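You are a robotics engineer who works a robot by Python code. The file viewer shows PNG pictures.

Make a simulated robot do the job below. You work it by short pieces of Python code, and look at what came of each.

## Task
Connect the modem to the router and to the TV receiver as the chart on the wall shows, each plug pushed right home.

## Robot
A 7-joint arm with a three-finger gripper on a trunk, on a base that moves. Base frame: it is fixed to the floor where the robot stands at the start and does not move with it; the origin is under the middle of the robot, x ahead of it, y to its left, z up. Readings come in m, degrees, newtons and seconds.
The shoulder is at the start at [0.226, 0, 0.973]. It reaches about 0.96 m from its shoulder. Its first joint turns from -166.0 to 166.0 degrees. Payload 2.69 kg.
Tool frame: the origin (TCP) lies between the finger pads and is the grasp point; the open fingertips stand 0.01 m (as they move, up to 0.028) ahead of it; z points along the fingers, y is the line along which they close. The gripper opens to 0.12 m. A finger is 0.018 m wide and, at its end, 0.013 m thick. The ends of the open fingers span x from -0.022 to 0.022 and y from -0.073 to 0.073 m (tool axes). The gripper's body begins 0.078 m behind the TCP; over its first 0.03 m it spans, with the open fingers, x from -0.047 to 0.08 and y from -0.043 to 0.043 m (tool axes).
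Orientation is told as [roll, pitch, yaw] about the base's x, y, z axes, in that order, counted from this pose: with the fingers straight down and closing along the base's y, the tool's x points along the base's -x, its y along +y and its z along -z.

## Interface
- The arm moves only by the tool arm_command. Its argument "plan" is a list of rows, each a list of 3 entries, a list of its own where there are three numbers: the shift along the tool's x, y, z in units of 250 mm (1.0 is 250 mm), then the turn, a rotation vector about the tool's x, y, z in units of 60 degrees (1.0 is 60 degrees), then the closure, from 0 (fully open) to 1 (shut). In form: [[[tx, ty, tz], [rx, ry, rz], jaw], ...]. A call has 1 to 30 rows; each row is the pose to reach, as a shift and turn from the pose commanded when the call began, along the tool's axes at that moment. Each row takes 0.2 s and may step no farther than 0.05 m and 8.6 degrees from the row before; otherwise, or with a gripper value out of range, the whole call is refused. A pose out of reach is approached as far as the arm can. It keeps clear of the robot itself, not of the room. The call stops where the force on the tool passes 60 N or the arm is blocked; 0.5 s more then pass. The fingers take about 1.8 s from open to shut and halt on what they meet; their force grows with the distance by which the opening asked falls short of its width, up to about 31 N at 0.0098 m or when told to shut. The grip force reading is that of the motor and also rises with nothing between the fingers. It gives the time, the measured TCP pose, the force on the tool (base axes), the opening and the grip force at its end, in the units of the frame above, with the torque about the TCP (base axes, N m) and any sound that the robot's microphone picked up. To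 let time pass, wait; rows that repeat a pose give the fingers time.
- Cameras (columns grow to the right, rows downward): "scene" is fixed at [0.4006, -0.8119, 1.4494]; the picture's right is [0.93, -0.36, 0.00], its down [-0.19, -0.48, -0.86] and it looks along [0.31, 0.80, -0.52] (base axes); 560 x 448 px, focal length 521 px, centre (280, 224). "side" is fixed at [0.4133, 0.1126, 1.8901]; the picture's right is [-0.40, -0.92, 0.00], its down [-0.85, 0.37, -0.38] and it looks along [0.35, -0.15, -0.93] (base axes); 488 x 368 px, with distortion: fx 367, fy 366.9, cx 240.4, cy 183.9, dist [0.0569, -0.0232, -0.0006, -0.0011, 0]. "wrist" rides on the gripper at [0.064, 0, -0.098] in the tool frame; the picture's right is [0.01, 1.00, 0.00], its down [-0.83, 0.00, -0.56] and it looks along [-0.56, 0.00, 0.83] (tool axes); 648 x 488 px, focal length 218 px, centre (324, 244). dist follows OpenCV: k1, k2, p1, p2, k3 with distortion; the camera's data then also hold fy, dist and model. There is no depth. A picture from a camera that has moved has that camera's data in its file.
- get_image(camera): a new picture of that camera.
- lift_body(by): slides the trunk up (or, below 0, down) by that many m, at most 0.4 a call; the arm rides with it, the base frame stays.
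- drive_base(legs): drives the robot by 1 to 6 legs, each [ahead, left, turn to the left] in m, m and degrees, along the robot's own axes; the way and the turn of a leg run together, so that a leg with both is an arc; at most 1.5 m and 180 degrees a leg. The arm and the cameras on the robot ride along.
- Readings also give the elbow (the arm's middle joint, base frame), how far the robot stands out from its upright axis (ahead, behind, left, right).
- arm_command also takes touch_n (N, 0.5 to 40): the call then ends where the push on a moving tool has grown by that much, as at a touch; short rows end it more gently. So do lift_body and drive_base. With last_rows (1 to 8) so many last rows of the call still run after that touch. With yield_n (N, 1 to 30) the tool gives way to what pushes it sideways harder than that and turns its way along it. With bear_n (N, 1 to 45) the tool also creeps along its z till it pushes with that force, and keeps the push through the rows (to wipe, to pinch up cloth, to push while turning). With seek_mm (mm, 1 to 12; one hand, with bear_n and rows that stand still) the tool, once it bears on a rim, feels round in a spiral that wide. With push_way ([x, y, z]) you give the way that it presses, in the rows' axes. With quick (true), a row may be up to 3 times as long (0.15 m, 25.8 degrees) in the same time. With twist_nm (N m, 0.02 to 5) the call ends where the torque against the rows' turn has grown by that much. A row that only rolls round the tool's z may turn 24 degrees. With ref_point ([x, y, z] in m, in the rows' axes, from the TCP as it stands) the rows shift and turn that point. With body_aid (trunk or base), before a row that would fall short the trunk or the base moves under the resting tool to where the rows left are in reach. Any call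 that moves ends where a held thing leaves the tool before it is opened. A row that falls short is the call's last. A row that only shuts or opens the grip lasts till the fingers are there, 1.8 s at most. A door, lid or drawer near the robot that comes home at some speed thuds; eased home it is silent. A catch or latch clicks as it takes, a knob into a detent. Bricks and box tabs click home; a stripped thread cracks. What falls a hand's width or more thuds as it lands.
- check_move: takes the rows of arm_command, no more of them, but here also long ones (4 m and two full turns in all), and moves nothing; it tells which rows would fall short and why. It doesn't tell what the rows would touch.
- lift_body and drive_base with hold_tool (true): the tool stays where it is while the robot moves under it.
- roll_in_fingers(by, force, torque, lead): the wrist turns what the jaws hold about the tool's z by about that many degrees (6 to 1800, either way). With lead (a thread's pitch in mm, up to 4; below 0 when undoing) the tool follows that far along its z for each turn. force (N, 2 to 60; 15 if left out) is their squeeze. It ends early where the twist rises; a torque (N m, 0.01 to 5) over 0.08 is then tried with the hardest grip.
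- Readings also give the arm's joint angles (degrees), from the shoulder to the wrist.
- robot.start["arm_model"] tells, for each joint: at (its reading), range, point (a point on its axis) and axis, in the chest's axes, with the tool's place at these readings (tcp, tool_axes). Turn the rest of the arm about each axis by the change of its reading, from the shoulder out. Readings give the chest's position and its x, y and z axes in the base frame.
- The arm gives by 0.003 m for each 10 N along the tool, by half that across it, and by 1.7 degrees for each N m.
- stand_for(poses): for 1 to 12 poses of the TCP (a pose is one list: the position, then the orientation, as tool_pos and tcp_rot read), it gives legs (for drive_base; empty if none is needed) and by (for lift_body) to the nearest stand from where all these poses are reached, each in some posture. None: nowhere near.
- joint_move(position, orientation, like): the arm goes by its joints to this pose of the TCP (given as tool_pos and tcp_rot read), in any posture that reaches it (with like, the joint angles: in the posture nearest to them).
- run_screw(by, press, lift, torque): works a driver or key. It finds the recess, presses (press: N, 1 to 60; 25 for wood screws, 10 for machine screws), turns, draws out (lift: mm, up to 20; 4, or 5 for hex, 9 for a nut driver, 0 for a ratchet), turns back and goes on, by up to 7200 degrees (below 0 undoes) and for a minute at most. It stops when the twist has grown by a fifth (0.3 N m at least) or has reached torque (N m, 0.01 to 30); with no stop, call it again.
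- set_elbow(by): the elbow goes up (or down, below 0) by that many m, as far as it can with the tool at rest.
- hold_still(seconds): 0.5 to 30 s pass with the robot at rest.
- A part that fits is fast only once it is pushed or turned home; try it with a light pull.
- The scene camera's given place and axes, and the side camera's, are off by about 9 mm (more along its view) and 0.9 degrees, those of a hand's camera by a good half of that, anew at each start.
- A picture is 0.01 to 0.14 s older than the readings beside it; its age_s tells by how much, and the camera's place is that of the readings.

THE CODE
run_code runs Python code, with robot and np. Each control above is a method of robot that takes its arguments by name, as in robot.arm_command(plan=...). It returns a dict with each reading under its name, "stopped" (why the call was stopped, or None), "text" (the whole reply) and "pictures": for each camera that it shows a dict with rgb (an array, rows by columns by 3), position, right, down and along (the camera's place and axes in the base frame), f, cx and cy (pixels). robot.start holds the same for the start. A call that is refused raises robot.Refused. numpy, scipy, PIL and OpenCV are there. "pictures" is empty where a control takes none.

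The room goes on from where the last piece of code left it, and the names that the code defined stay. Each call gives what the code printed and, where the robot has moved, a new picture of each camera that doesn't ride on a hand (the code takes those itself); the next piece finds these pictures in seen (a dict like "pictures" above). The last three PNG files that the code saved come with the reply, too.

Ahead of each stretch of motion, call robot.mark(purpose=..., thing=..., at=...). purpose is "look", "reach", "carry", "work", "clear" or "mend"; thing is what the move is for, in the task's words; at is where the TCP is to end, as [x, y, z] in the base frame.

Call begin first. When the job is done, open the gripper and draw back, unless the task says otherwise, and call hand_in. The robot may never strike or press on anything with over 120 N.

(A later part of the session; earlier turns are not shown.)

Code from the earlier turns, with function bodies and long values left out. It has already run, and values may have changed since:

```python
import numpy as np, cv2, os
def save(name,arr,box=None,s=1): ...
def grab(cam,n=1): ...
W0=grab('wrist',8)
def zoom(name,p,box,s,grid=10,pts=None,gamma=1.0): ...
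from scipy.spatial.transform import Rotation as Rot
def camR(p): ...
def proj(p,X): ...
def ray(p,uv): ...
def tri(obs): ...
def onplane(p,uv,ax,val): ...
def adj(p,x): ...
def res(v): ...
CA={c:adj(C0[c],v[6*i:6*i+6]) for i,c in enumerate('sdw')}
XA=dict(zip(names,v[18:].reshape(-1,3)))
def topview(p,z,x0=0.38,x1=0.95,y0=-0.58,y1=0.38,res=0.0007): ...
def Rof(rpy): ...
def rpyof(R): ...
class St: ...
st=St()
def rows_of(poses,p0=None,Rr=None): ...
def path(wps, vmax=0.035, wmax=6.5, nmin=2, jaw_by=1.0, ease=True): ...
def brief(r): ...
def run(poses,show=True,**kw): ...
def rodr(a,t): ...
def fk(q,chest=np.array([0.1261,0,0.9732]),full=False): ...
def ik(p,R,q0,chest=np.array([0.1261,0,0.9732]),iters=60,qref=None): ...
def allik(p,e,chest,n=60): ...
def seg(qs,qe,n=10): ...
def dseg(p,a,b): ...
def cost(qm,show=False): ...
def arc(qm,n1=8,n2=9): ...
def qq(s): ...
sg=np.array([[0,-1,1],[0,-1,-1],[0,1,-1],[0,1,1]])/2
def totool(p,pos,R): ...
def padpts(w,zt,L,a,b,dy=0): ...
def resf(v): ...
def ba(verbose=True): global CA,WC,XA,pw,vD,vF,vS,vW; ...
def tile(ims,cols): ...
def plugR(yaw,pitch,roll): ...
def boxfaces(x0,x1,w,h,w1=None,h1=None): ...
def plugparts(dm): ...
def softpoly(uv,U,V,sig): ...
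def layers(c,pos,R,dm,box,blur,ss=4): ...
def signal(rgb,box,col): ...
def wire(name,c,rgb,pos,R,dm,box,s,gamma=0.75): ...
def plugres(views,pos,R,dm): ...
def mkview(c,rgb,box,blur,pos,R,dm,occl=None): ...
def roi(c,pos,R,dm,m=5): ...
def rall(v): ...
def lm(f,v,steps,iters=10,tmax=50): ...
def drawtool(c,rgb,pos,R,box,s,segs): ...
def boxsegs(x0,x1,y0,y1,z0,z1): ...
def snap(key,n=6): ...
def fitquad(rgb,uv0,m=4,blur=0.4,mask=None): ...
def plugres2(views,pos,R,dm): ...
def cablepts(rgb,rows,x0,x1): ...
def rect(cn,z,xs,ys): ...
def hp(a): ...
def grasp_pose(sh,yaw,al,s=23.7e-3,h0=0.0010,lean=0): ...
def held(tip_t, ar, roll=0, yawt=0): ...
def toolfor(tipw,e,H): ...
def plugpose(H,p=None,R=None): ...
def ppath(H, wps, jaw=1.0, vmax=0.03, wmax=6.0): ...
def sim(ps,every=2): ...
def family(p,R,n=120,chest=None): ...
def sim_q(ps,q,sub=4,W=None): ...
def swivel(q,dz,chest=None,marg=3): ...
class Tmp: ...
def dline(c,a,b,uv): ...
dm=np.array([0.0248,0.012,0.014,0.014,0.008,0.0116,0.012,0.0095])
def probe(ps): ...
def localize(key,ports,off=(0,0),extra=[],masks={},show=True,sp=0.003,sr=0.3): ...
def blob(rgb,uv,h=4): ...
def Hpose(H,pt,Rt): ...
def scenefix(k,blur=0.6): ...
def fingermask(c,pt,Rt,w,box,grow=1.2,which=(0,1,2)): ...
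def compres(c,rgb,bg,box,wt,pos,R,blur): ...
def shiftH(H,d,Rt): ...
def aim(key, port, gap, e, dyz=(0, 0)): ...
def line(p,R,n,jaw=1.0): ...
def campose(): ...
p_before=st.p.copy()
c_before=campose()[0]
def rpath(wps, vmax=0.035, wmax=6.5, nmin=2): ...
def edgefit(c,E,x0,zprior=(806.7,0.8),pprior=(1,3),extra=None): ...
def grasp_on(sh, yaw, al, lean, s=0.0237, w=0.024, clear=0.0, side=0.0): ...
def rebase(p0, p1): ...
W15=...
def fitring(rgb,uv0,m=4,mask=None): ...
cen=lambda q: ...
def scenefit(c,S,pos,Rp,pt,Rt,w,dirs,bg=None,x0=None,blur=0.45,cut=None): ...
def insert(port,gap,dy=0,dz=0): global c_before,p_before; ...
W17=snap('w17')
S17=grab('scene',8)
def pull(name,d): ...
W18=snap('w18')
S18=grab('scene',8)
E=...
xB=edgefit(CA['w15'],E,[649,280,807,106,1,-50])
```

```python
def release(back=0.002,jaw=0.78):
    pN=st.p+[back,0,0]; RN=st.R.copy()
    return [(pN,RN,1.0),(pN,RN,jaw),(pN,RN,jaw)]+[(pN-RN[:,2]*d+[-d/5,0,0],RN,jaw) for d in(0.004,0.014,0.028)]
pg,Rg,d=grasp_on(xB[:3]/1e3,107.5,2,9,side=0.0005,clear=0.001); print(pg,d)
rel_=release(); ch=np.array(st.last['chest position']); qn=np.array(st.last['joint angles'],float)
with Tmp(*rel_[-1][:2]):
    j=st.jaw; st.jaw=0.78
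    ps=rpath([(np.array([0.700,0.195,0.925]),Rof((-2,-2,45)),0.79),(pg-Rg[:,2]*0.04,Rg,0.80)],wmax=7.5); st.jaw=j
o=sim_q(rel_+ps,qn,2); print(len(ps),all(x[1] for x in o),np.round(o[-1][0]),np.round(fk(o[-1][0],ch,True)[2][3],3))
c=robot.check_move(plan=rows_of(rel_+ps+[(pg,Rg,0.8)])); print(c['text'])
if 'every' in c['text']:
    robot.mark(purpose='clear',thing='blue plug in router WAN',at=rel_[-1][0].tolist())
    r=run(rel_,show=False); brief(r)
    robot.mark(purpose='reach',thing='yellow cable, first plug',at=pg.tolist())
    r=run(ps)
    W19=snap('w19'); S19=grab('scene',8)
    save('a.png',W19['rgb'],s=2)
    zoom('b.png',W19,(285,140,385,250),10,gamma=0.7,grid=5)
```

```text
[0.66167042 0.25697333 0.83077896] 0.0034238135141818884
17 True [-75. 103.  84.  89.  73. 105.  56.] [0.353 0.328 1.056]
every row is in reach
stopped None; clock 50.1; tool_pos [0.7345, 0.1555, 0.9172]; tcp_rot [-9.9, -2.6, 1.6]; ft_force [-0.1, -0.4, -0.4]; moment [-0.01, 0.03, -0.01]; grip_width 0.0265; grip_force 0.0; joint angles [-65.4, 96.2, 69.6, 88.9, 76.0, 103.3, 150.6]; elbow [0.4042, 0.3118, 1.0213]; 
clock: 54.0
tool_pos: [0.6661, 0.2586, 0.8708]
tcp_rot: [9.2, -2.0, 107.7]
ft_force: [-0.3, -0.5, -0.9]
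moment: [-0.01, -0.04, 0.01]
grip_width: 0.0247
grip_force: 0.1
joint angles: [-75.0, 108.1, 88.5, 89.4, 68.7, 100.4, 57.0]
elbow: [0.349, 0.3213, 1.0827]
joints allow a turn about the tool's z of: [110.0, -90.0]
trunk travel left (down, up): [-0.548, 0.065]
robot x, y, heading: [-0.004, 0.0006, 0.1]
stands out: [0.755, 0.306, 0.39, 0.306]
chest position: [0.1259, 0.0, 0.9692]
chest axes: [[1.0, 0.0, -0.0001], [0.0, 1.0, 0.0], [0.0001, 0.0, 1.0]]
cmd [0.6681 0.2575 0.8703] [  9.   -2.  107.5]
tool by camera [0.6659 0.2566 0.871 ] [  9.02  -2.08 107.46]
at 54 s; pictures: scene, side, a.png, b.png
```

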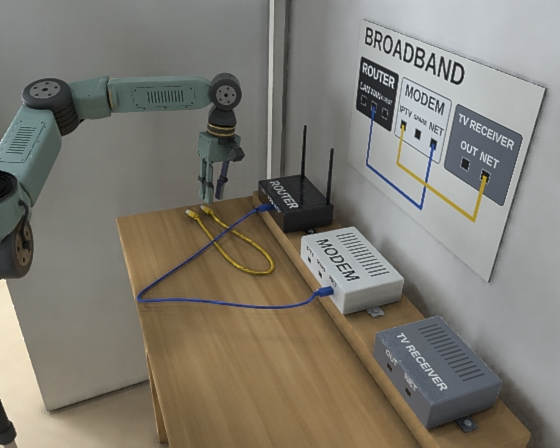

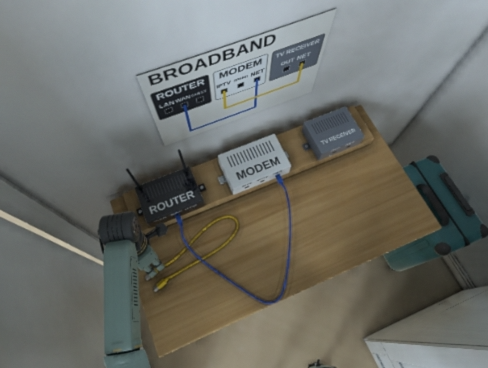

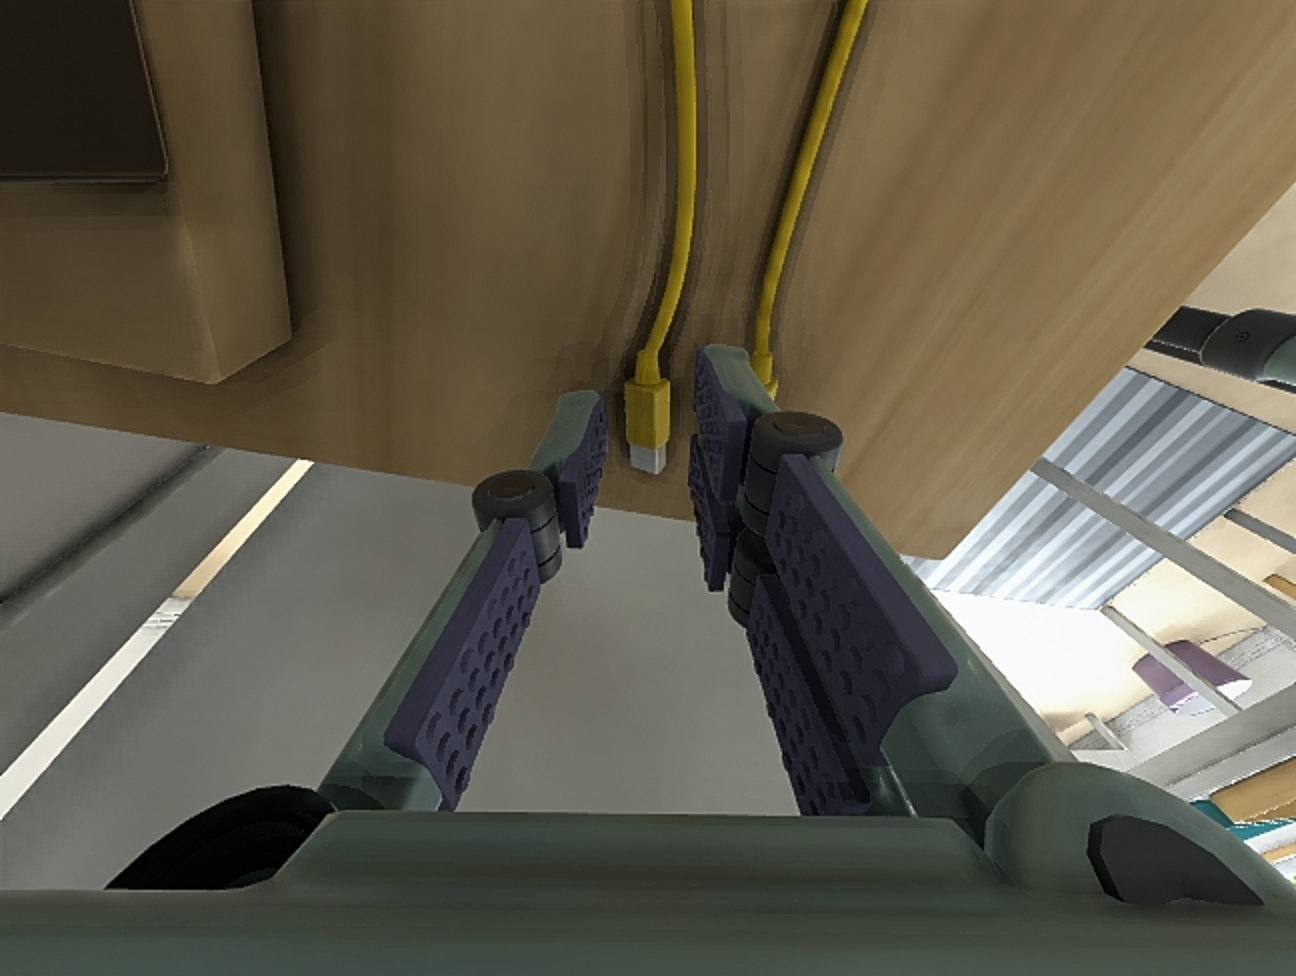

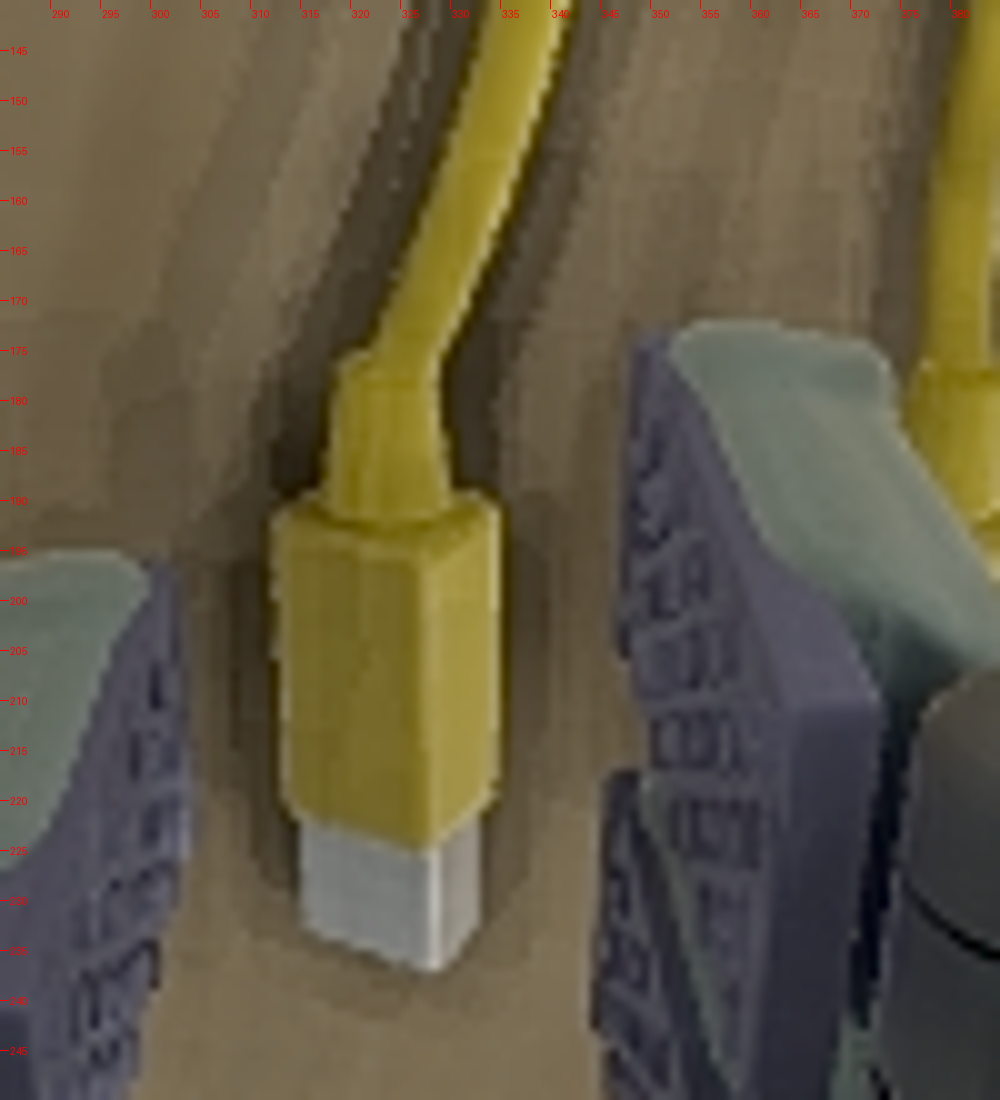

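```python
E=[('b',-1,-1,[(312.3,195),(313.2,218)]),('b',1,1,[(335,194),(334.6,218)]),('b',-1,1,[(327.3,198),(327.8,222)]),
   ('n',-1,-1,[(315,224),(315.3,232)]),('n',1,1,[(333,223),(332.8,231)]),('n',-1,1,[(328.4,226),(328.4,235)]),
   ('f',0,1,[(329,224.3),(333,221)]),('f',-1,0,[(316,222.2),(327,225)])]
x2=edgefit(CA['w19'],E,xB,zprior=(806.6,0.6))
off=W19['tool'][0]-W19['cmd'][0]; print('off',off)
pg,Rg,d=grasp_on(x2[:3]/1e3,x2[3],2,9,s=0.0240,side=0.0005,clear=0.001); print(pg,d)
pgc=pg-off*[1,1,0]
robot.mark(purpose='reach',thing='yellow cable, first plug',at=pg.tolist())
ps=rpath([(pgc-Rg[:,2]*0.02,Rg,0.80),(pgc,Rg,0.80)],vmax=0.012)
r=run(ps+[(pgc,Rg,1.0)]*2,show=False); brief(r)
W20=snap('w20')
zoom('a.png',W20,(290,165,370,275),9,gamma=0.7,grid=5)
```

```text
[648.6 280.3 807.  108.7  -1.3 -51.8] [ 0.3 -0.6  0.9  0.5 -1.1 -0.1  1.4  1.6 -0.7 -0.2 -1.3 -1.1 -0.5  0.3  0.3 -0.1  0.7 -0.8]
off [-0.00215388 -0.00092797  0.00077154]
[0.65959178 0.25779805 0.83077896] 0.00432499897030138
stopped None; clock 56.6; tool_pos [0.6611, 0.2587, 0.8311]; tcp_rot [9.1, -2.1, 108.6]; ft_force [-0.2, -0.1, -0.5]; moment [0.04, 0.01, 0.0]; grip_width 0.0178; grip_force 30.3; joint angles [-76.2, 105.4, 90.9, 92.4, 71.2, 97.2, 55.2]; elbow [0.3432, 0.3312, 1.0652]; 
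tool by camera [0.6609 0.2586 0.8316] [  8.93  -2.25 108.43]
at 57 s; pictures: scene, side, a.png
```

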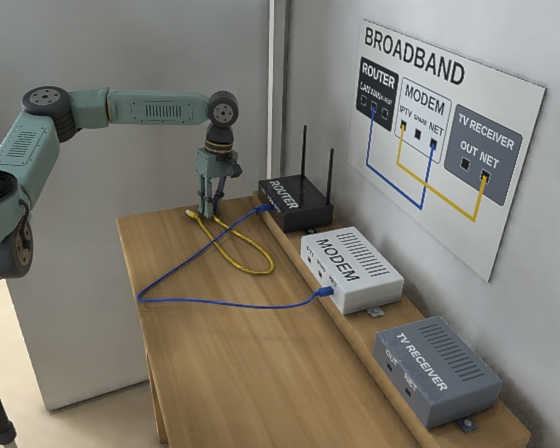

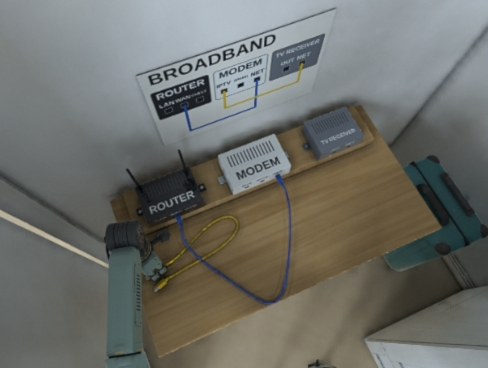

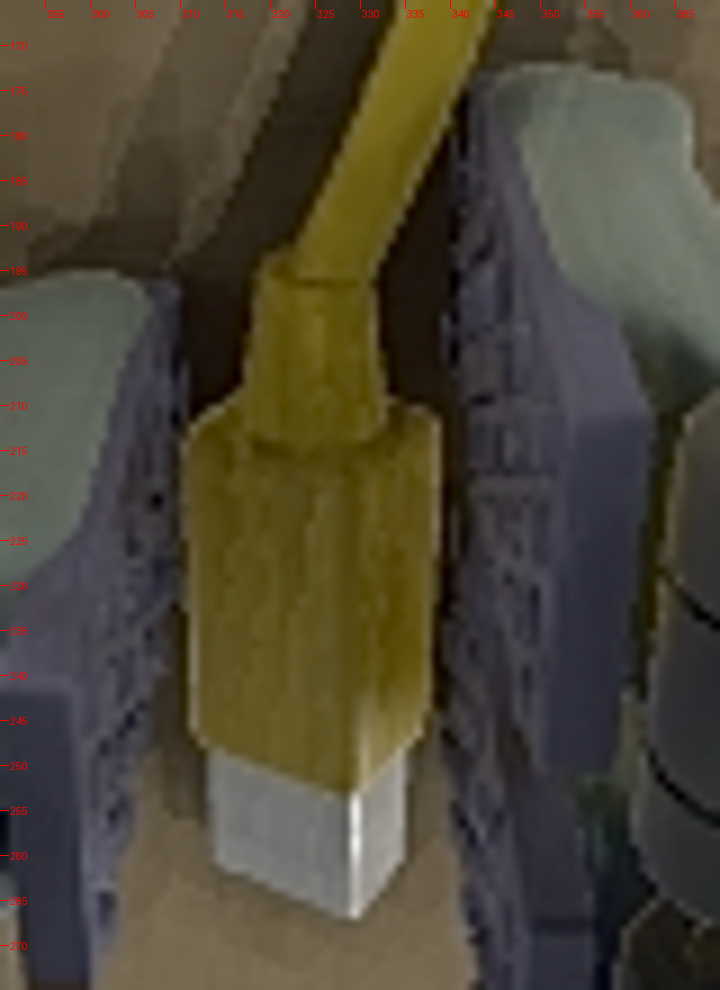

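```python
ch=np.array(st.last['chest position']); qn=np.array(st.last['joint angles'],float)
H=held([-0.0385,0.0,0.0258],1.5,roll=-63)
print(plugpose(H))
pre=(XA['IPTV']+[-0.028,0,0],(0,0,-90))
ps=ppath(H,[((0.648,0.275,0.875),(100,0,-56)),((0.675,0.140,0.940),(62,0,-68)),((0.715,-0.025,0.905),(20,0,-84)),pre],vmax=0.03)
o=sim_q(ps,qn,2); print(len(ps),all(x[1] for x in o),np.round(o[-1][0]),np.round(fk(o[-1][0],ch,True)[2][3],3),'min elbow',min(fk(x[0],ch,True)[2][3][2] for x in o))
print([np.round(x[0][:2]).tolist() for x in o[:10]])
c=robot.check_move(plan=rows_of(ps)); print(c['text'])
if 'every' in c['text']:
    robot.mark(purpose='carry',thing='yellow cable, plug to modem IPTV',at=ps[-1][0].tolist())
    k=int(np.argmin([abs(p[0][1]-0.02) for p in ps]))+1
    r=run(ps[:k],show=False); brief(r); print('out of reach' in r['text'])
    W21=snap('w21',2); S21=grab('scene',4)
    save('a.png',W21['rgb'],s=1.5); zoom('b.png',S21,(120,150,360,340),5,gamma=0.8)
```

```text
(array([0.64532158, 0.29472895, 0.80665575]), array([108.90267016,  -0.51845486, -54.00515676]))
22 True [-57.  89.  71. 106.  70.  87. 127.] [0.452 0.283 0.975] min elbow 0.9751064684929255
[[-76.0, 106.0], [-76.0, 108.0], [-77.0, 110.0], [-77.0, 111.0], [-77.0, 111.0], [-77.0, 112.0], [-76.0, 112.0], [-76.0, 112.0], [-75.0, 112.0], [-74.0, 111.0]]
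every row is in reach
stopped None; clock 59.9; tool_pos [0.6602, 0.0284, 0.9549]; tcp_rot [-13.6, -1.5, 40.1]; ft_force [1.0, 1.3, -0.9]; moment [0.02, -0.01, -0.01]; grip_width 0.0178; grip_force 31.3; joint angles [-69.4, 104.6, 65.9, 113.8, 67.8, 91.5, 89.5]; elbow [0.3767, 0.3093, 1.077]; 
False
tool by camera [0.6605 0.0264 0.9538] [-13.75  -1.6   40.14]
at 60 s; pictures: scene, side, a.png, b.png
```

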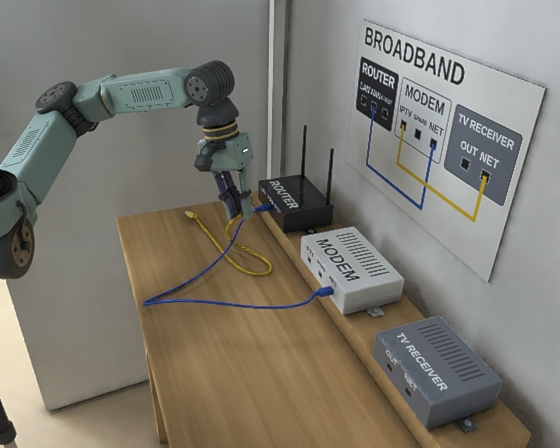

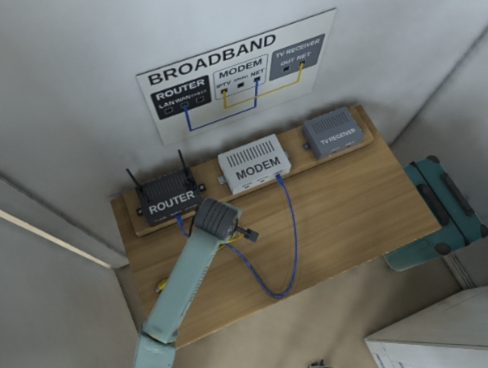

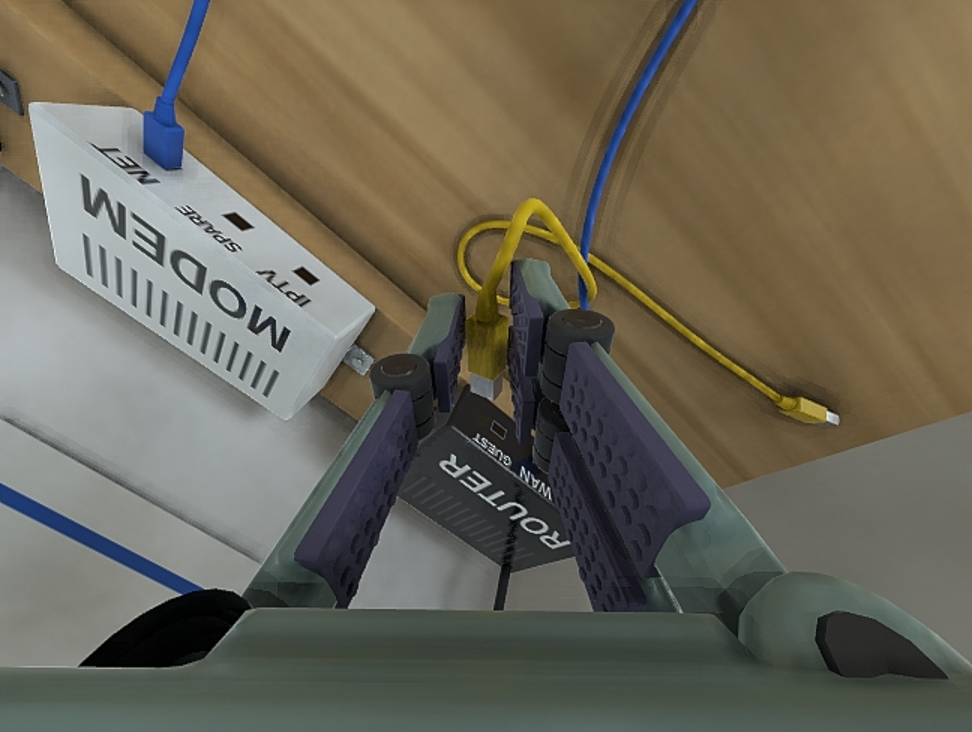

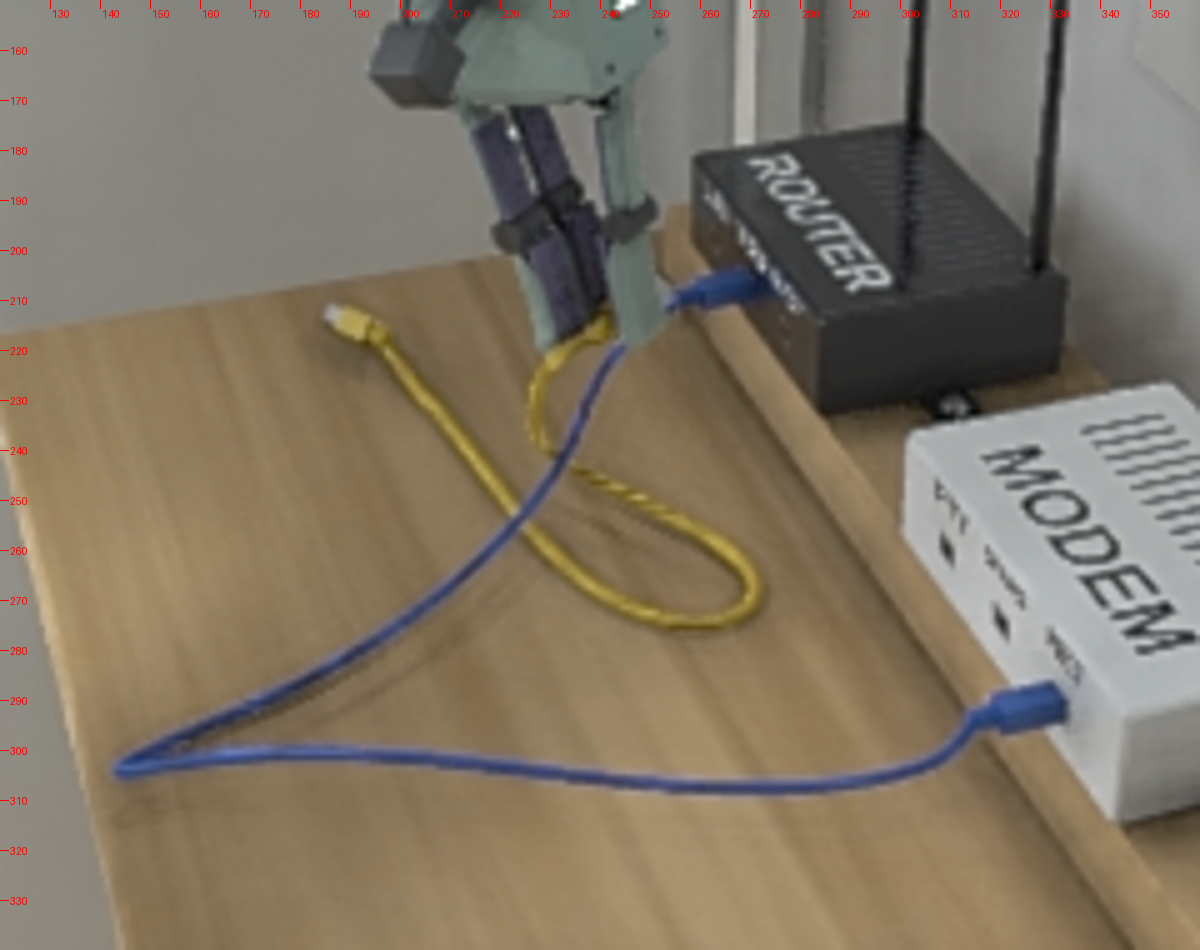

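```python
r=run(ps[k:])
W22=snap('w22'); S22=grab('scene',8)
save('a.png',W22['rgb'],s=2); zoom('b.png',S22,(120,150,360,340),5,gamma=0.8)
zoom('c.png',W22,(285,185,365,310),9,gamma=0.7,grid=5)
```

```text
clock: 62.1
tool_pos: [0.7035, -0.0616, 0.8851]
tcp_rot: [-27.0, -1.3, 0.9]
ft_force: [-0.8, 0.9, 0.9]
moment: [0.0, -0.03, 0.0]
grip_width: 0.0178
grip_force: 30.7
joint angles: [-56.8, 88.5, 70.5, 106.5, 70.0, 86.9, 126.9]
elbow: [0.4519, 0.2835, 0.9766]
joints allow a turn about the tool's z of: [50.0, -320.0]
trunk travel left (down, up): [-0.548, 0.065]
robot x, y, heading: [-0.004, 0.0006, 0.1]
stands out: [0.748, 0.306, 0.357, 0.306]
chest position: [0.1258, -0.0001, 0.9712]
chest axes: [[1.0, 0.0, 0.0], [0.0, 1.0, -0.0001], [0.0, 0.0001, 1.0]]
cmd [ 0.7027 -0.0626  0.8846] [-27.01  -1.34   0.68]
tool by camera [ 0.7016 -0.0629  0.8843] [-27.25  -1.32   0.99]
at 63 s; pictures: scene, side, a.png, b.png, c.png
```

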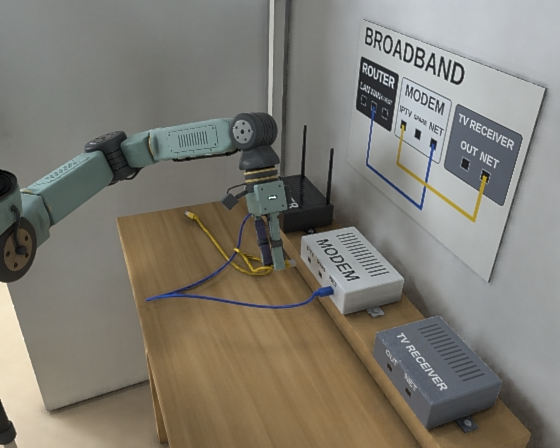

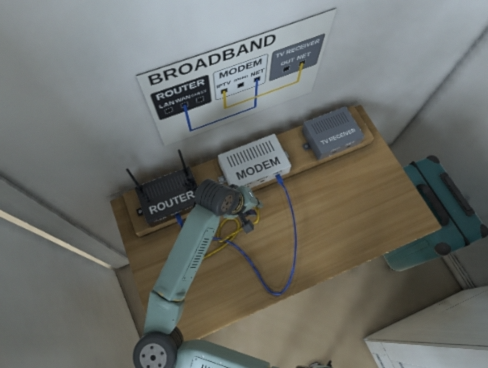

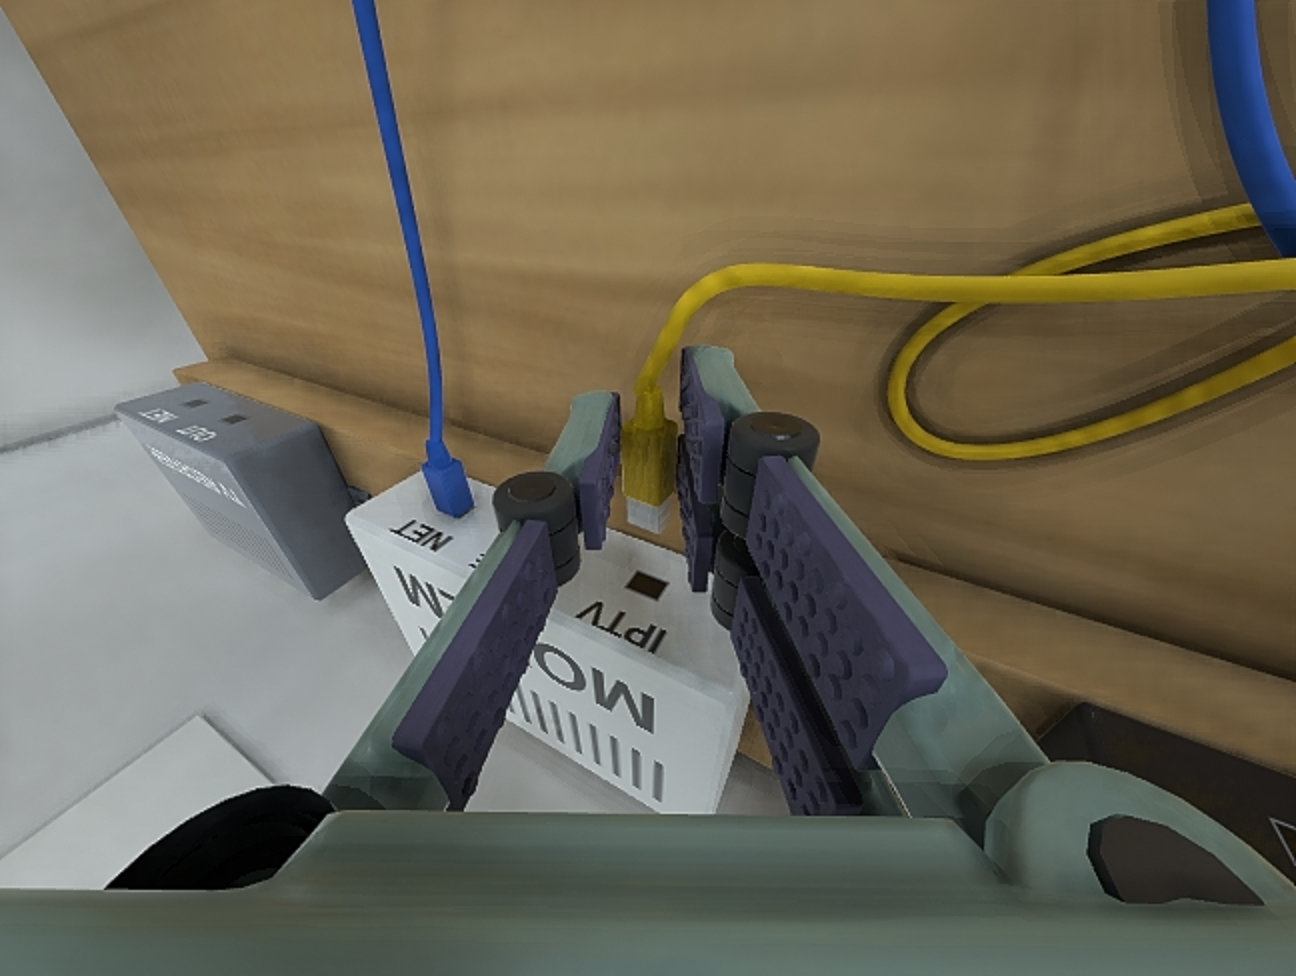

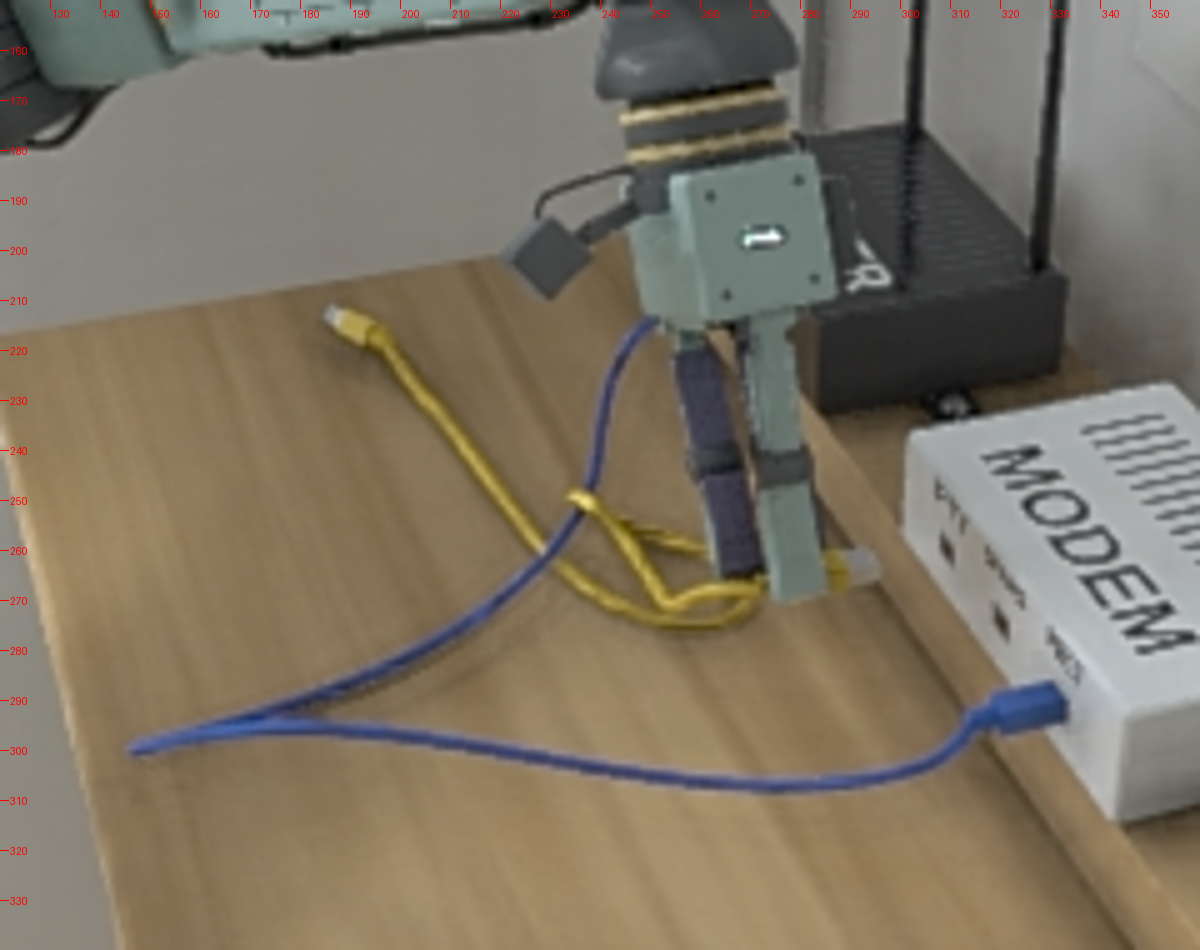

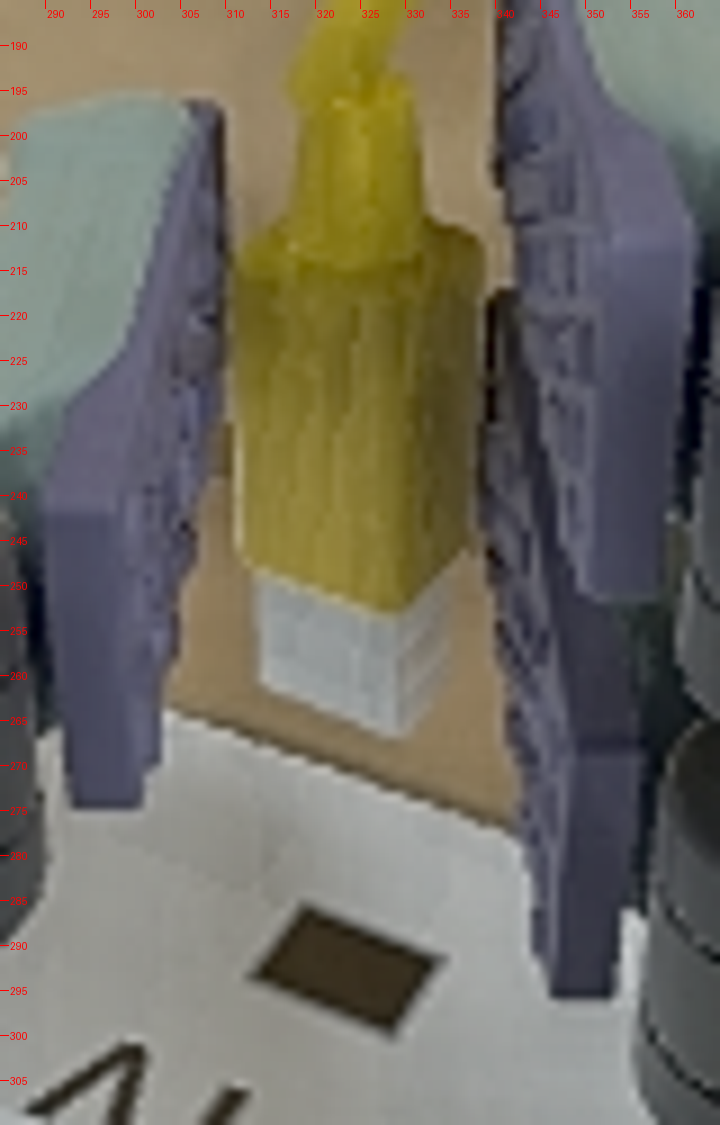

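```python
ex=[(XA[k],blob(W22['rgb'],proj(CA['w22'],XA[k])[0],7)) for k in('TNET','OUT')]
pt,Rt=localize('w22',['IPTV'],extra=ex,sp=0.002,sr=0.2)
E=[('b',-1,-1,[(310.8,218),(311.5,245)]),('b',1,1,[(338.7,216),(337.5,243)]),('b',-1,1,[(329.5,222),(329.5,250)]),
   ('n',-1,-1,[(313.5,251),(314,259)]),('n',1,1,[(335.2,250),(334.8,259)]),('n',-1,1,[(329.3,255),(329.2,264)]),
   ('f',0,1,[(331,252),(336,246.5)]),('f',-1,0,[(314,248.6),(328,253)])]
pos,Rp=Hpose(H,pt,Rt); e=Rot.from_matrix(Rp).as_euler('xyz',degrees=True)[::-1]; print(pos,e)
x=edgefit(CA['w22'],E,np.r_[pos*1e3,e],zprior=(pos[2]*1e3,1.0),pprior=(0,1.0))
pos2=x[:3]/1e3; Rp2=plugR(*x[3:]); ci=scenefix('IPTV')
rayd=pos2-CA['w22']['position']; rayd/=np.linalg.norm(rayd)
print('x,z',scenefit(ci,S22,pos2,Rp2,pt,Rt,0.0178,[[1,0,0],[0,0,1]]))
v,_=scenefit(ci,S22,pos2,Rp2,pt,Rt,0.0178,[rayd]); print(rayd,v)
pos3=pos2+rayd*v[0]/1e3
tile([wire(None,ci,S22['rgb'],pos3,Rp2,dm,(272,250,317,275),18,gamma=0.7),wire(None,CA['w22'],W22['rgb'],pos3,Rp2,dm,(300,200,350,275),12)],2).save('a.png')
print('tip-port',np.round((pos3+Rp2[:,0]*dm[3]-XA['IPTV'])*1e3,1))
```

```text
res [ 0.2 -0.1 -0.1  0.2 -0.  -0.  -0.1  0.   0.1 -0.  -0.1 -0.1]
true tool [ 0.7022 -0.0618  0.8845] [-27.18  -1.35   0.9 ] minus cmd [-0.5  0.8 -0.2] [-0.17 -0.01  0.22]
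[ 0.7274419  -0.07302331  0.8624087 ] [  0.21915117  -0.01387233 -90.17416748]
[726.5 -73.6 861.6   0.4  -0.5 -87.8] [ 1.5  0.5  0.1  0.2 -1.2  0.7  0.8 -0.  -0.1  0.1  0.2 -0.1 -0.3 -0.4  1.  -0.5 -0.8 -0.5]
scene shift IPTV [0.21 0.23 0.29]
x,z (array([-1.12364647,  1.61693659]), np.float64(514.165083154583))
[ 0.58353121 -0.37334119 -0.72118492] [-1.58387607]
tip-port [-30.3   0.9   0.4]
at 63 s; pictures: a.png
```

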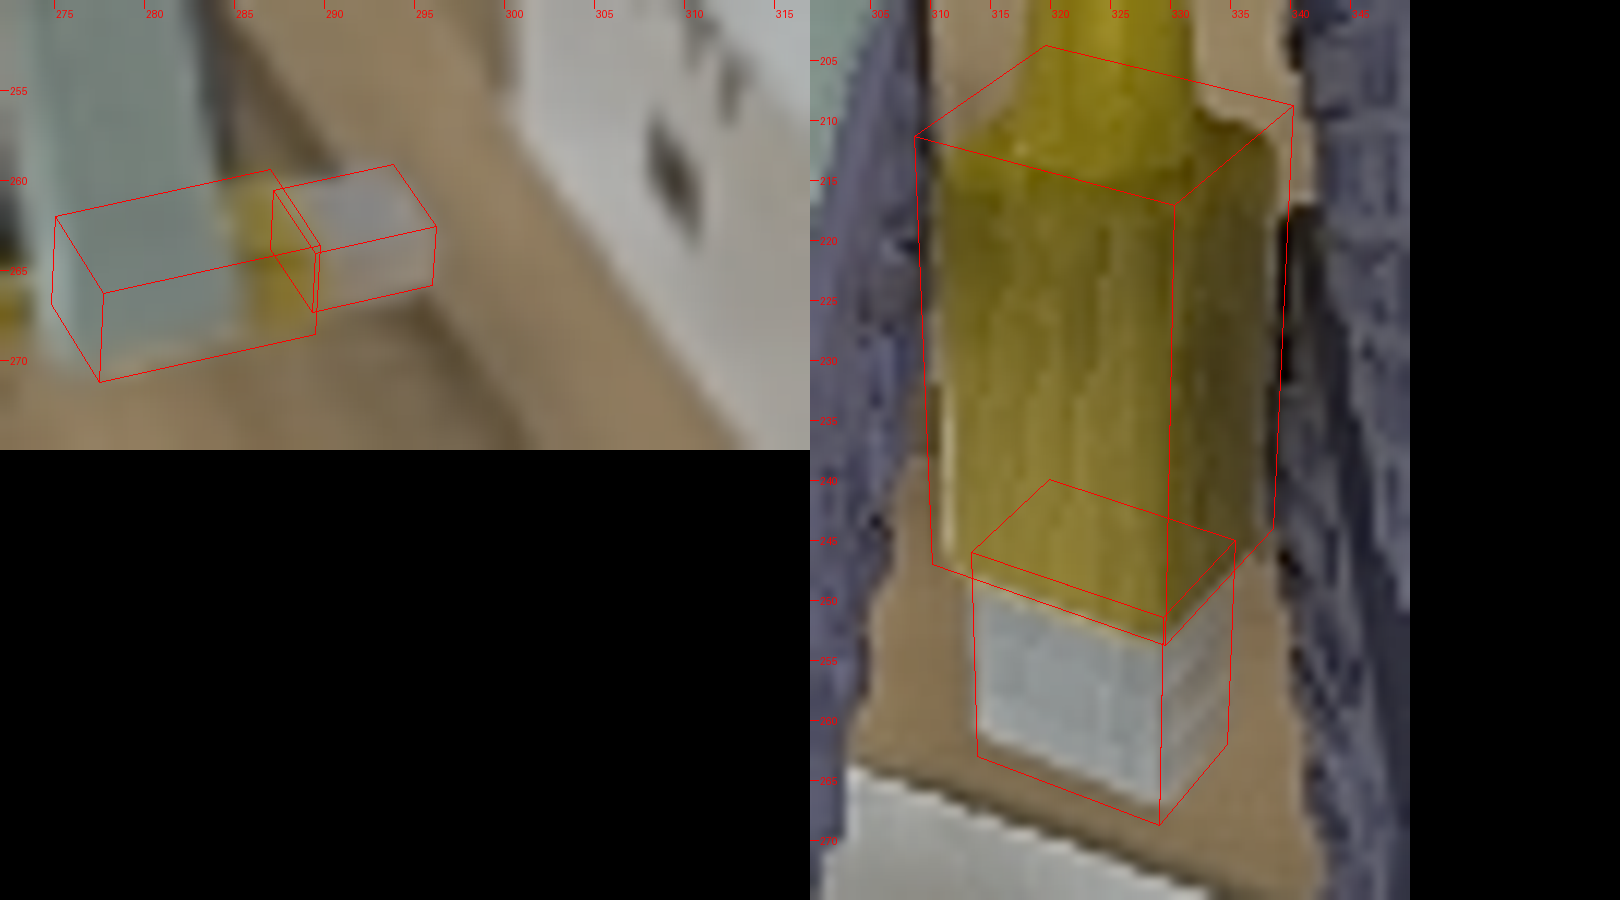

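```python
def setH(pos,Rp,pt,Rt): return (Rt.T@(pos+Rp[:,0]*dm[3]-pt),Rt.T@Rp)
H=setH(pos3+rayd*0.0002,Rp2,pt,Rt); print('tip in tool',np.round(H[0]*1e3,1))
p,R=aim('w22','IPTV',0.003,(0,0,-90))
r=run(line(p,R,4),show=False); brief(r)
W23=snap('w23'); S23=grab('scene',8)
ex=[(XA[k],blob(W23['rgb'],proj(CA['w23'],XA[k])[0],7)) for k in('TNET','OUT')]
print([np.round(proj(CA['w23'],X)[0]-u,1) for X,u in ex])
pt,Rt=W23['tool']; pt=pt+(W22['true'][0]-W22['tool'][0]); c=dict(CA['w23']); c['position']=c['position']+(W22['true'][0]-W22['tool'][0])
pos,Rp=Hpose(H,pt,Rt); print('tip-port',np.round((pt+Rt@H[0]-XA['IPTV'])*1e3,1))
tile([wire(None,ci,S23['rgb'],pos,Rp,dm,(290,248,320,273),20,gamma=0.7),wire(None,c,W23['rgb'],pos,Rp,dm,(305,235,345,280),15,gamma=0.7),zoom(None,W23,(305,235,345,280),15,grid=5,gamma=0.7,pts=proj(c,XA['IPTV']+sg*[0,*pw]))],3).save('a.png')
```

```text
tip in tool [-36.8  -0.2  25.5]
stopped None; clock 63.9; tool_pos [0.729, -0.062, 0.8854]; tcp_rot [-29.2, -0.6, 0.4]; ft_force [-0.7, 1.1, 0.6]; moment [-0.01, 0.03, -0.01]; grip_width 0.0178; grip_force 31.2; joint angles [-54.0, 87.7, 70.5, 100.0, 69.5, 87.3, 130.9]; elbow [0.4624, 0.2717, 0.9701]; 
tool by camera [ 0.7292 -0.063   0.8842] [-29.37  -0.69   0.4 ]
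[array([1. , 0.4]), array([0.3, 0.4])]
tip-port [-2.9 -0.5  0.1]
at 64 s; pictures: scene, side, a.png
```

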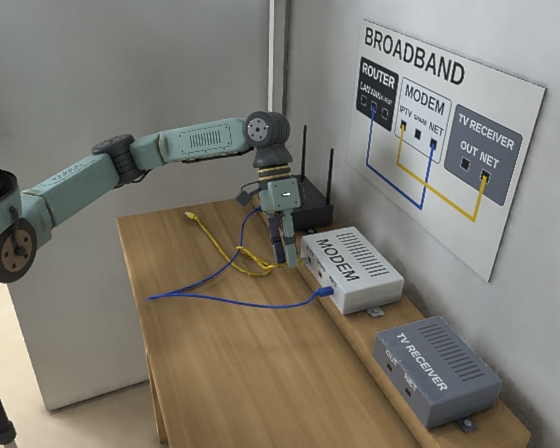

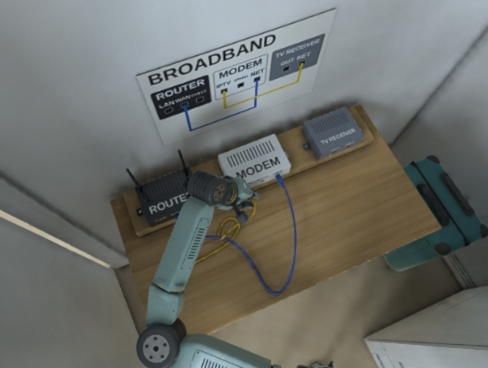

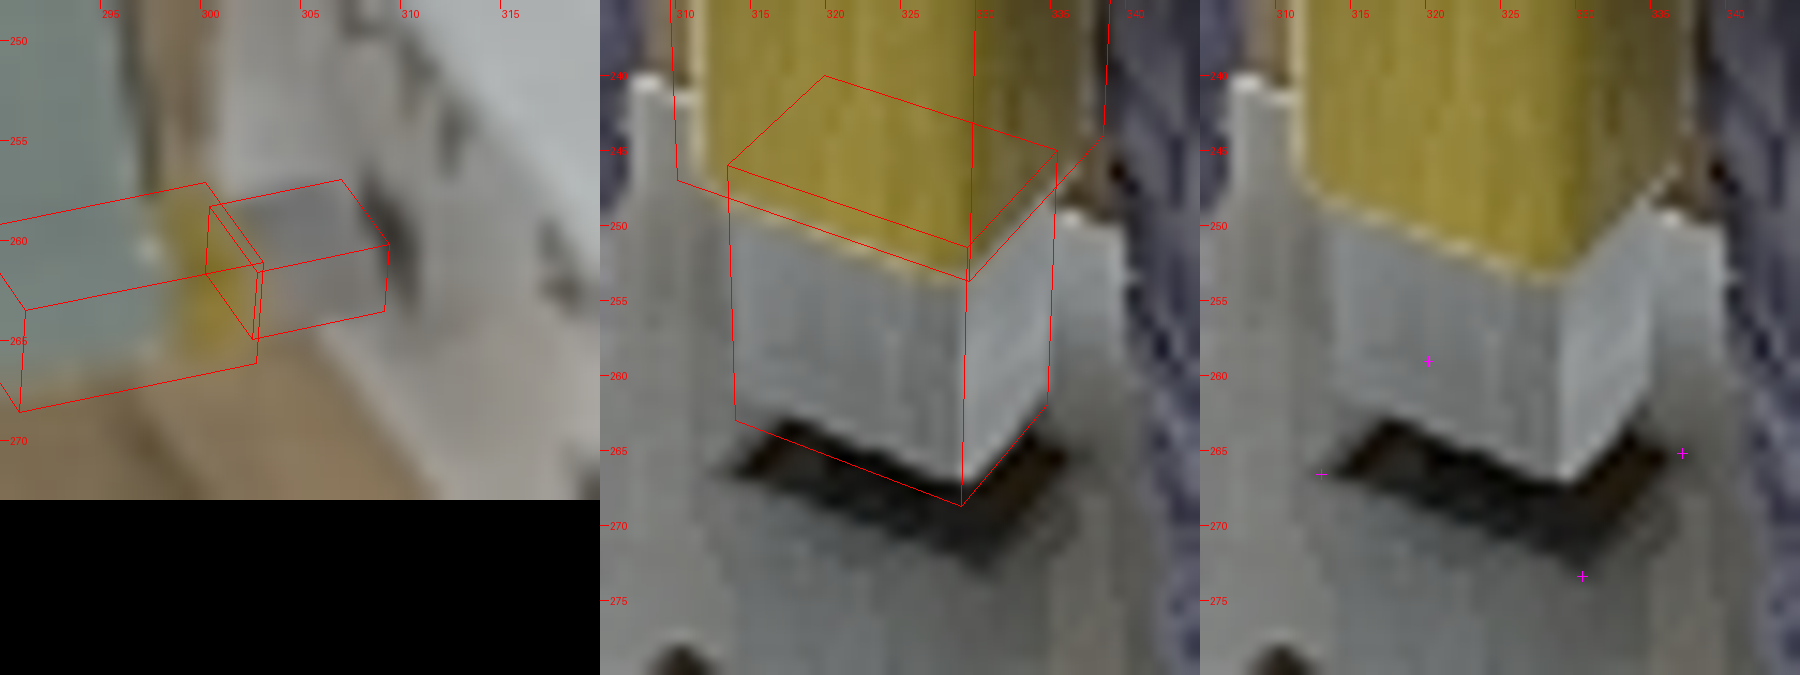

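```python
ok=insert('modem IPTV',0.003,dy=0.0004)
W24=snap('w24'); S24=grab('scene',8)
ims=[zoom(None,S24,(290,248,320,273),22,grid=5,gamma=0.7),zoom(None,W24,(300,205,350,275),10,grid=5,gamma=0.7)]
if ok and 'snap' in st.last['text']:
    F=-st.last['ft_force'][0]; pull('modem IPTV',(F+5)*0.00039)
    W25=snap('w25'); ims.append(zoom(None,W25,(300,205,350,275),10,grid=5,gamma=0.7))
tile(ims,3).save('a.png')
S25=grab('scene',8); zoom('b.png',S25,(120,150,360,340),5,gamma=0.8)
```

```text
stopped None; clock 65.6; tool_pos [0.7368, -0.0604, 0.8841]; tcp_rot [-29.3, -0.2, 0.2]; ft_force [-2.8, 0.0, -2.0]; moment [0.05, 0.15, -0.05]; grip_width 0.0178; grip_force 31.1; joint angles [-52.9, 87.9, 70.6, 97.8, 69.3, 87.9, 132.1]; elbow [0.4725, 0.2672, 0.9698]; 
moved [7.5 1.3 0.5]
clock: 68.0
tool_pos: [0.7448, -0.06, 0.8853]
tcp_rot: [-29.1, 0.4, -0.1]
ft_force: [-17.2, 2.6, -0.7]
moment: [0.1, 0.33, -0.07]
grip_width: 0.0178
grip_force: 31.2
joint angles: [-51.5, 88.2, 70.9, 95.2, 69.2, 88.7, 133.3]
elbow: [0.4734, 0.261, 0.973]
joints allow a turn about the tool's z of: [40.0, -330.0]
trunk travel left (down, up): [-0.548, 0.065]
robot x, y, heading: [-0.0041, 0.0006, 0.1]
stands out: [0.798, 0.306, 0.336, 0.306]
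chest position: [0.1249, -0.0002, 0.9712]
chest axes: [[1.0, 0.0001, 0.0011], [-0.0001, 1.0, -0.0002], [-0.0011, 0.0002, 1.0]]
heard: snap
cmd [ 0.7527 -0.0618  0.8843] [-29.24  -0.77   0.27]
moved [16.5  0.8 -0.2]
tool by camera [ 0.7457 -0.0622  0.884 ] [-29.2    0.19  -0.14]
stopped None; clock 69.1; tool_pos [0.745, -0.0607, 0.8849]; tcp_rot [-29.2, -0.7, 0.7]; ft_force [3.2, 1.2, -1.5]; moment [0.1, -0.02, 0.09]; grip_width 0.0178; grip_force 31.1; joint angles [-52.3, 88.0, 70.7, 96.8, 69.9, 87.6, 132.4]; elbow [0.4747, 0.2655, 0.9724]; 
mean [3.1, 1.18, -1.28] None
moved [15.6  1.6  0.5]
tool by camera [ 0.7448 -0.0614  0.8847] [-29.33  -0.77   0.66]
at 69 s; pictures: scene, side, a.png, b.png
```

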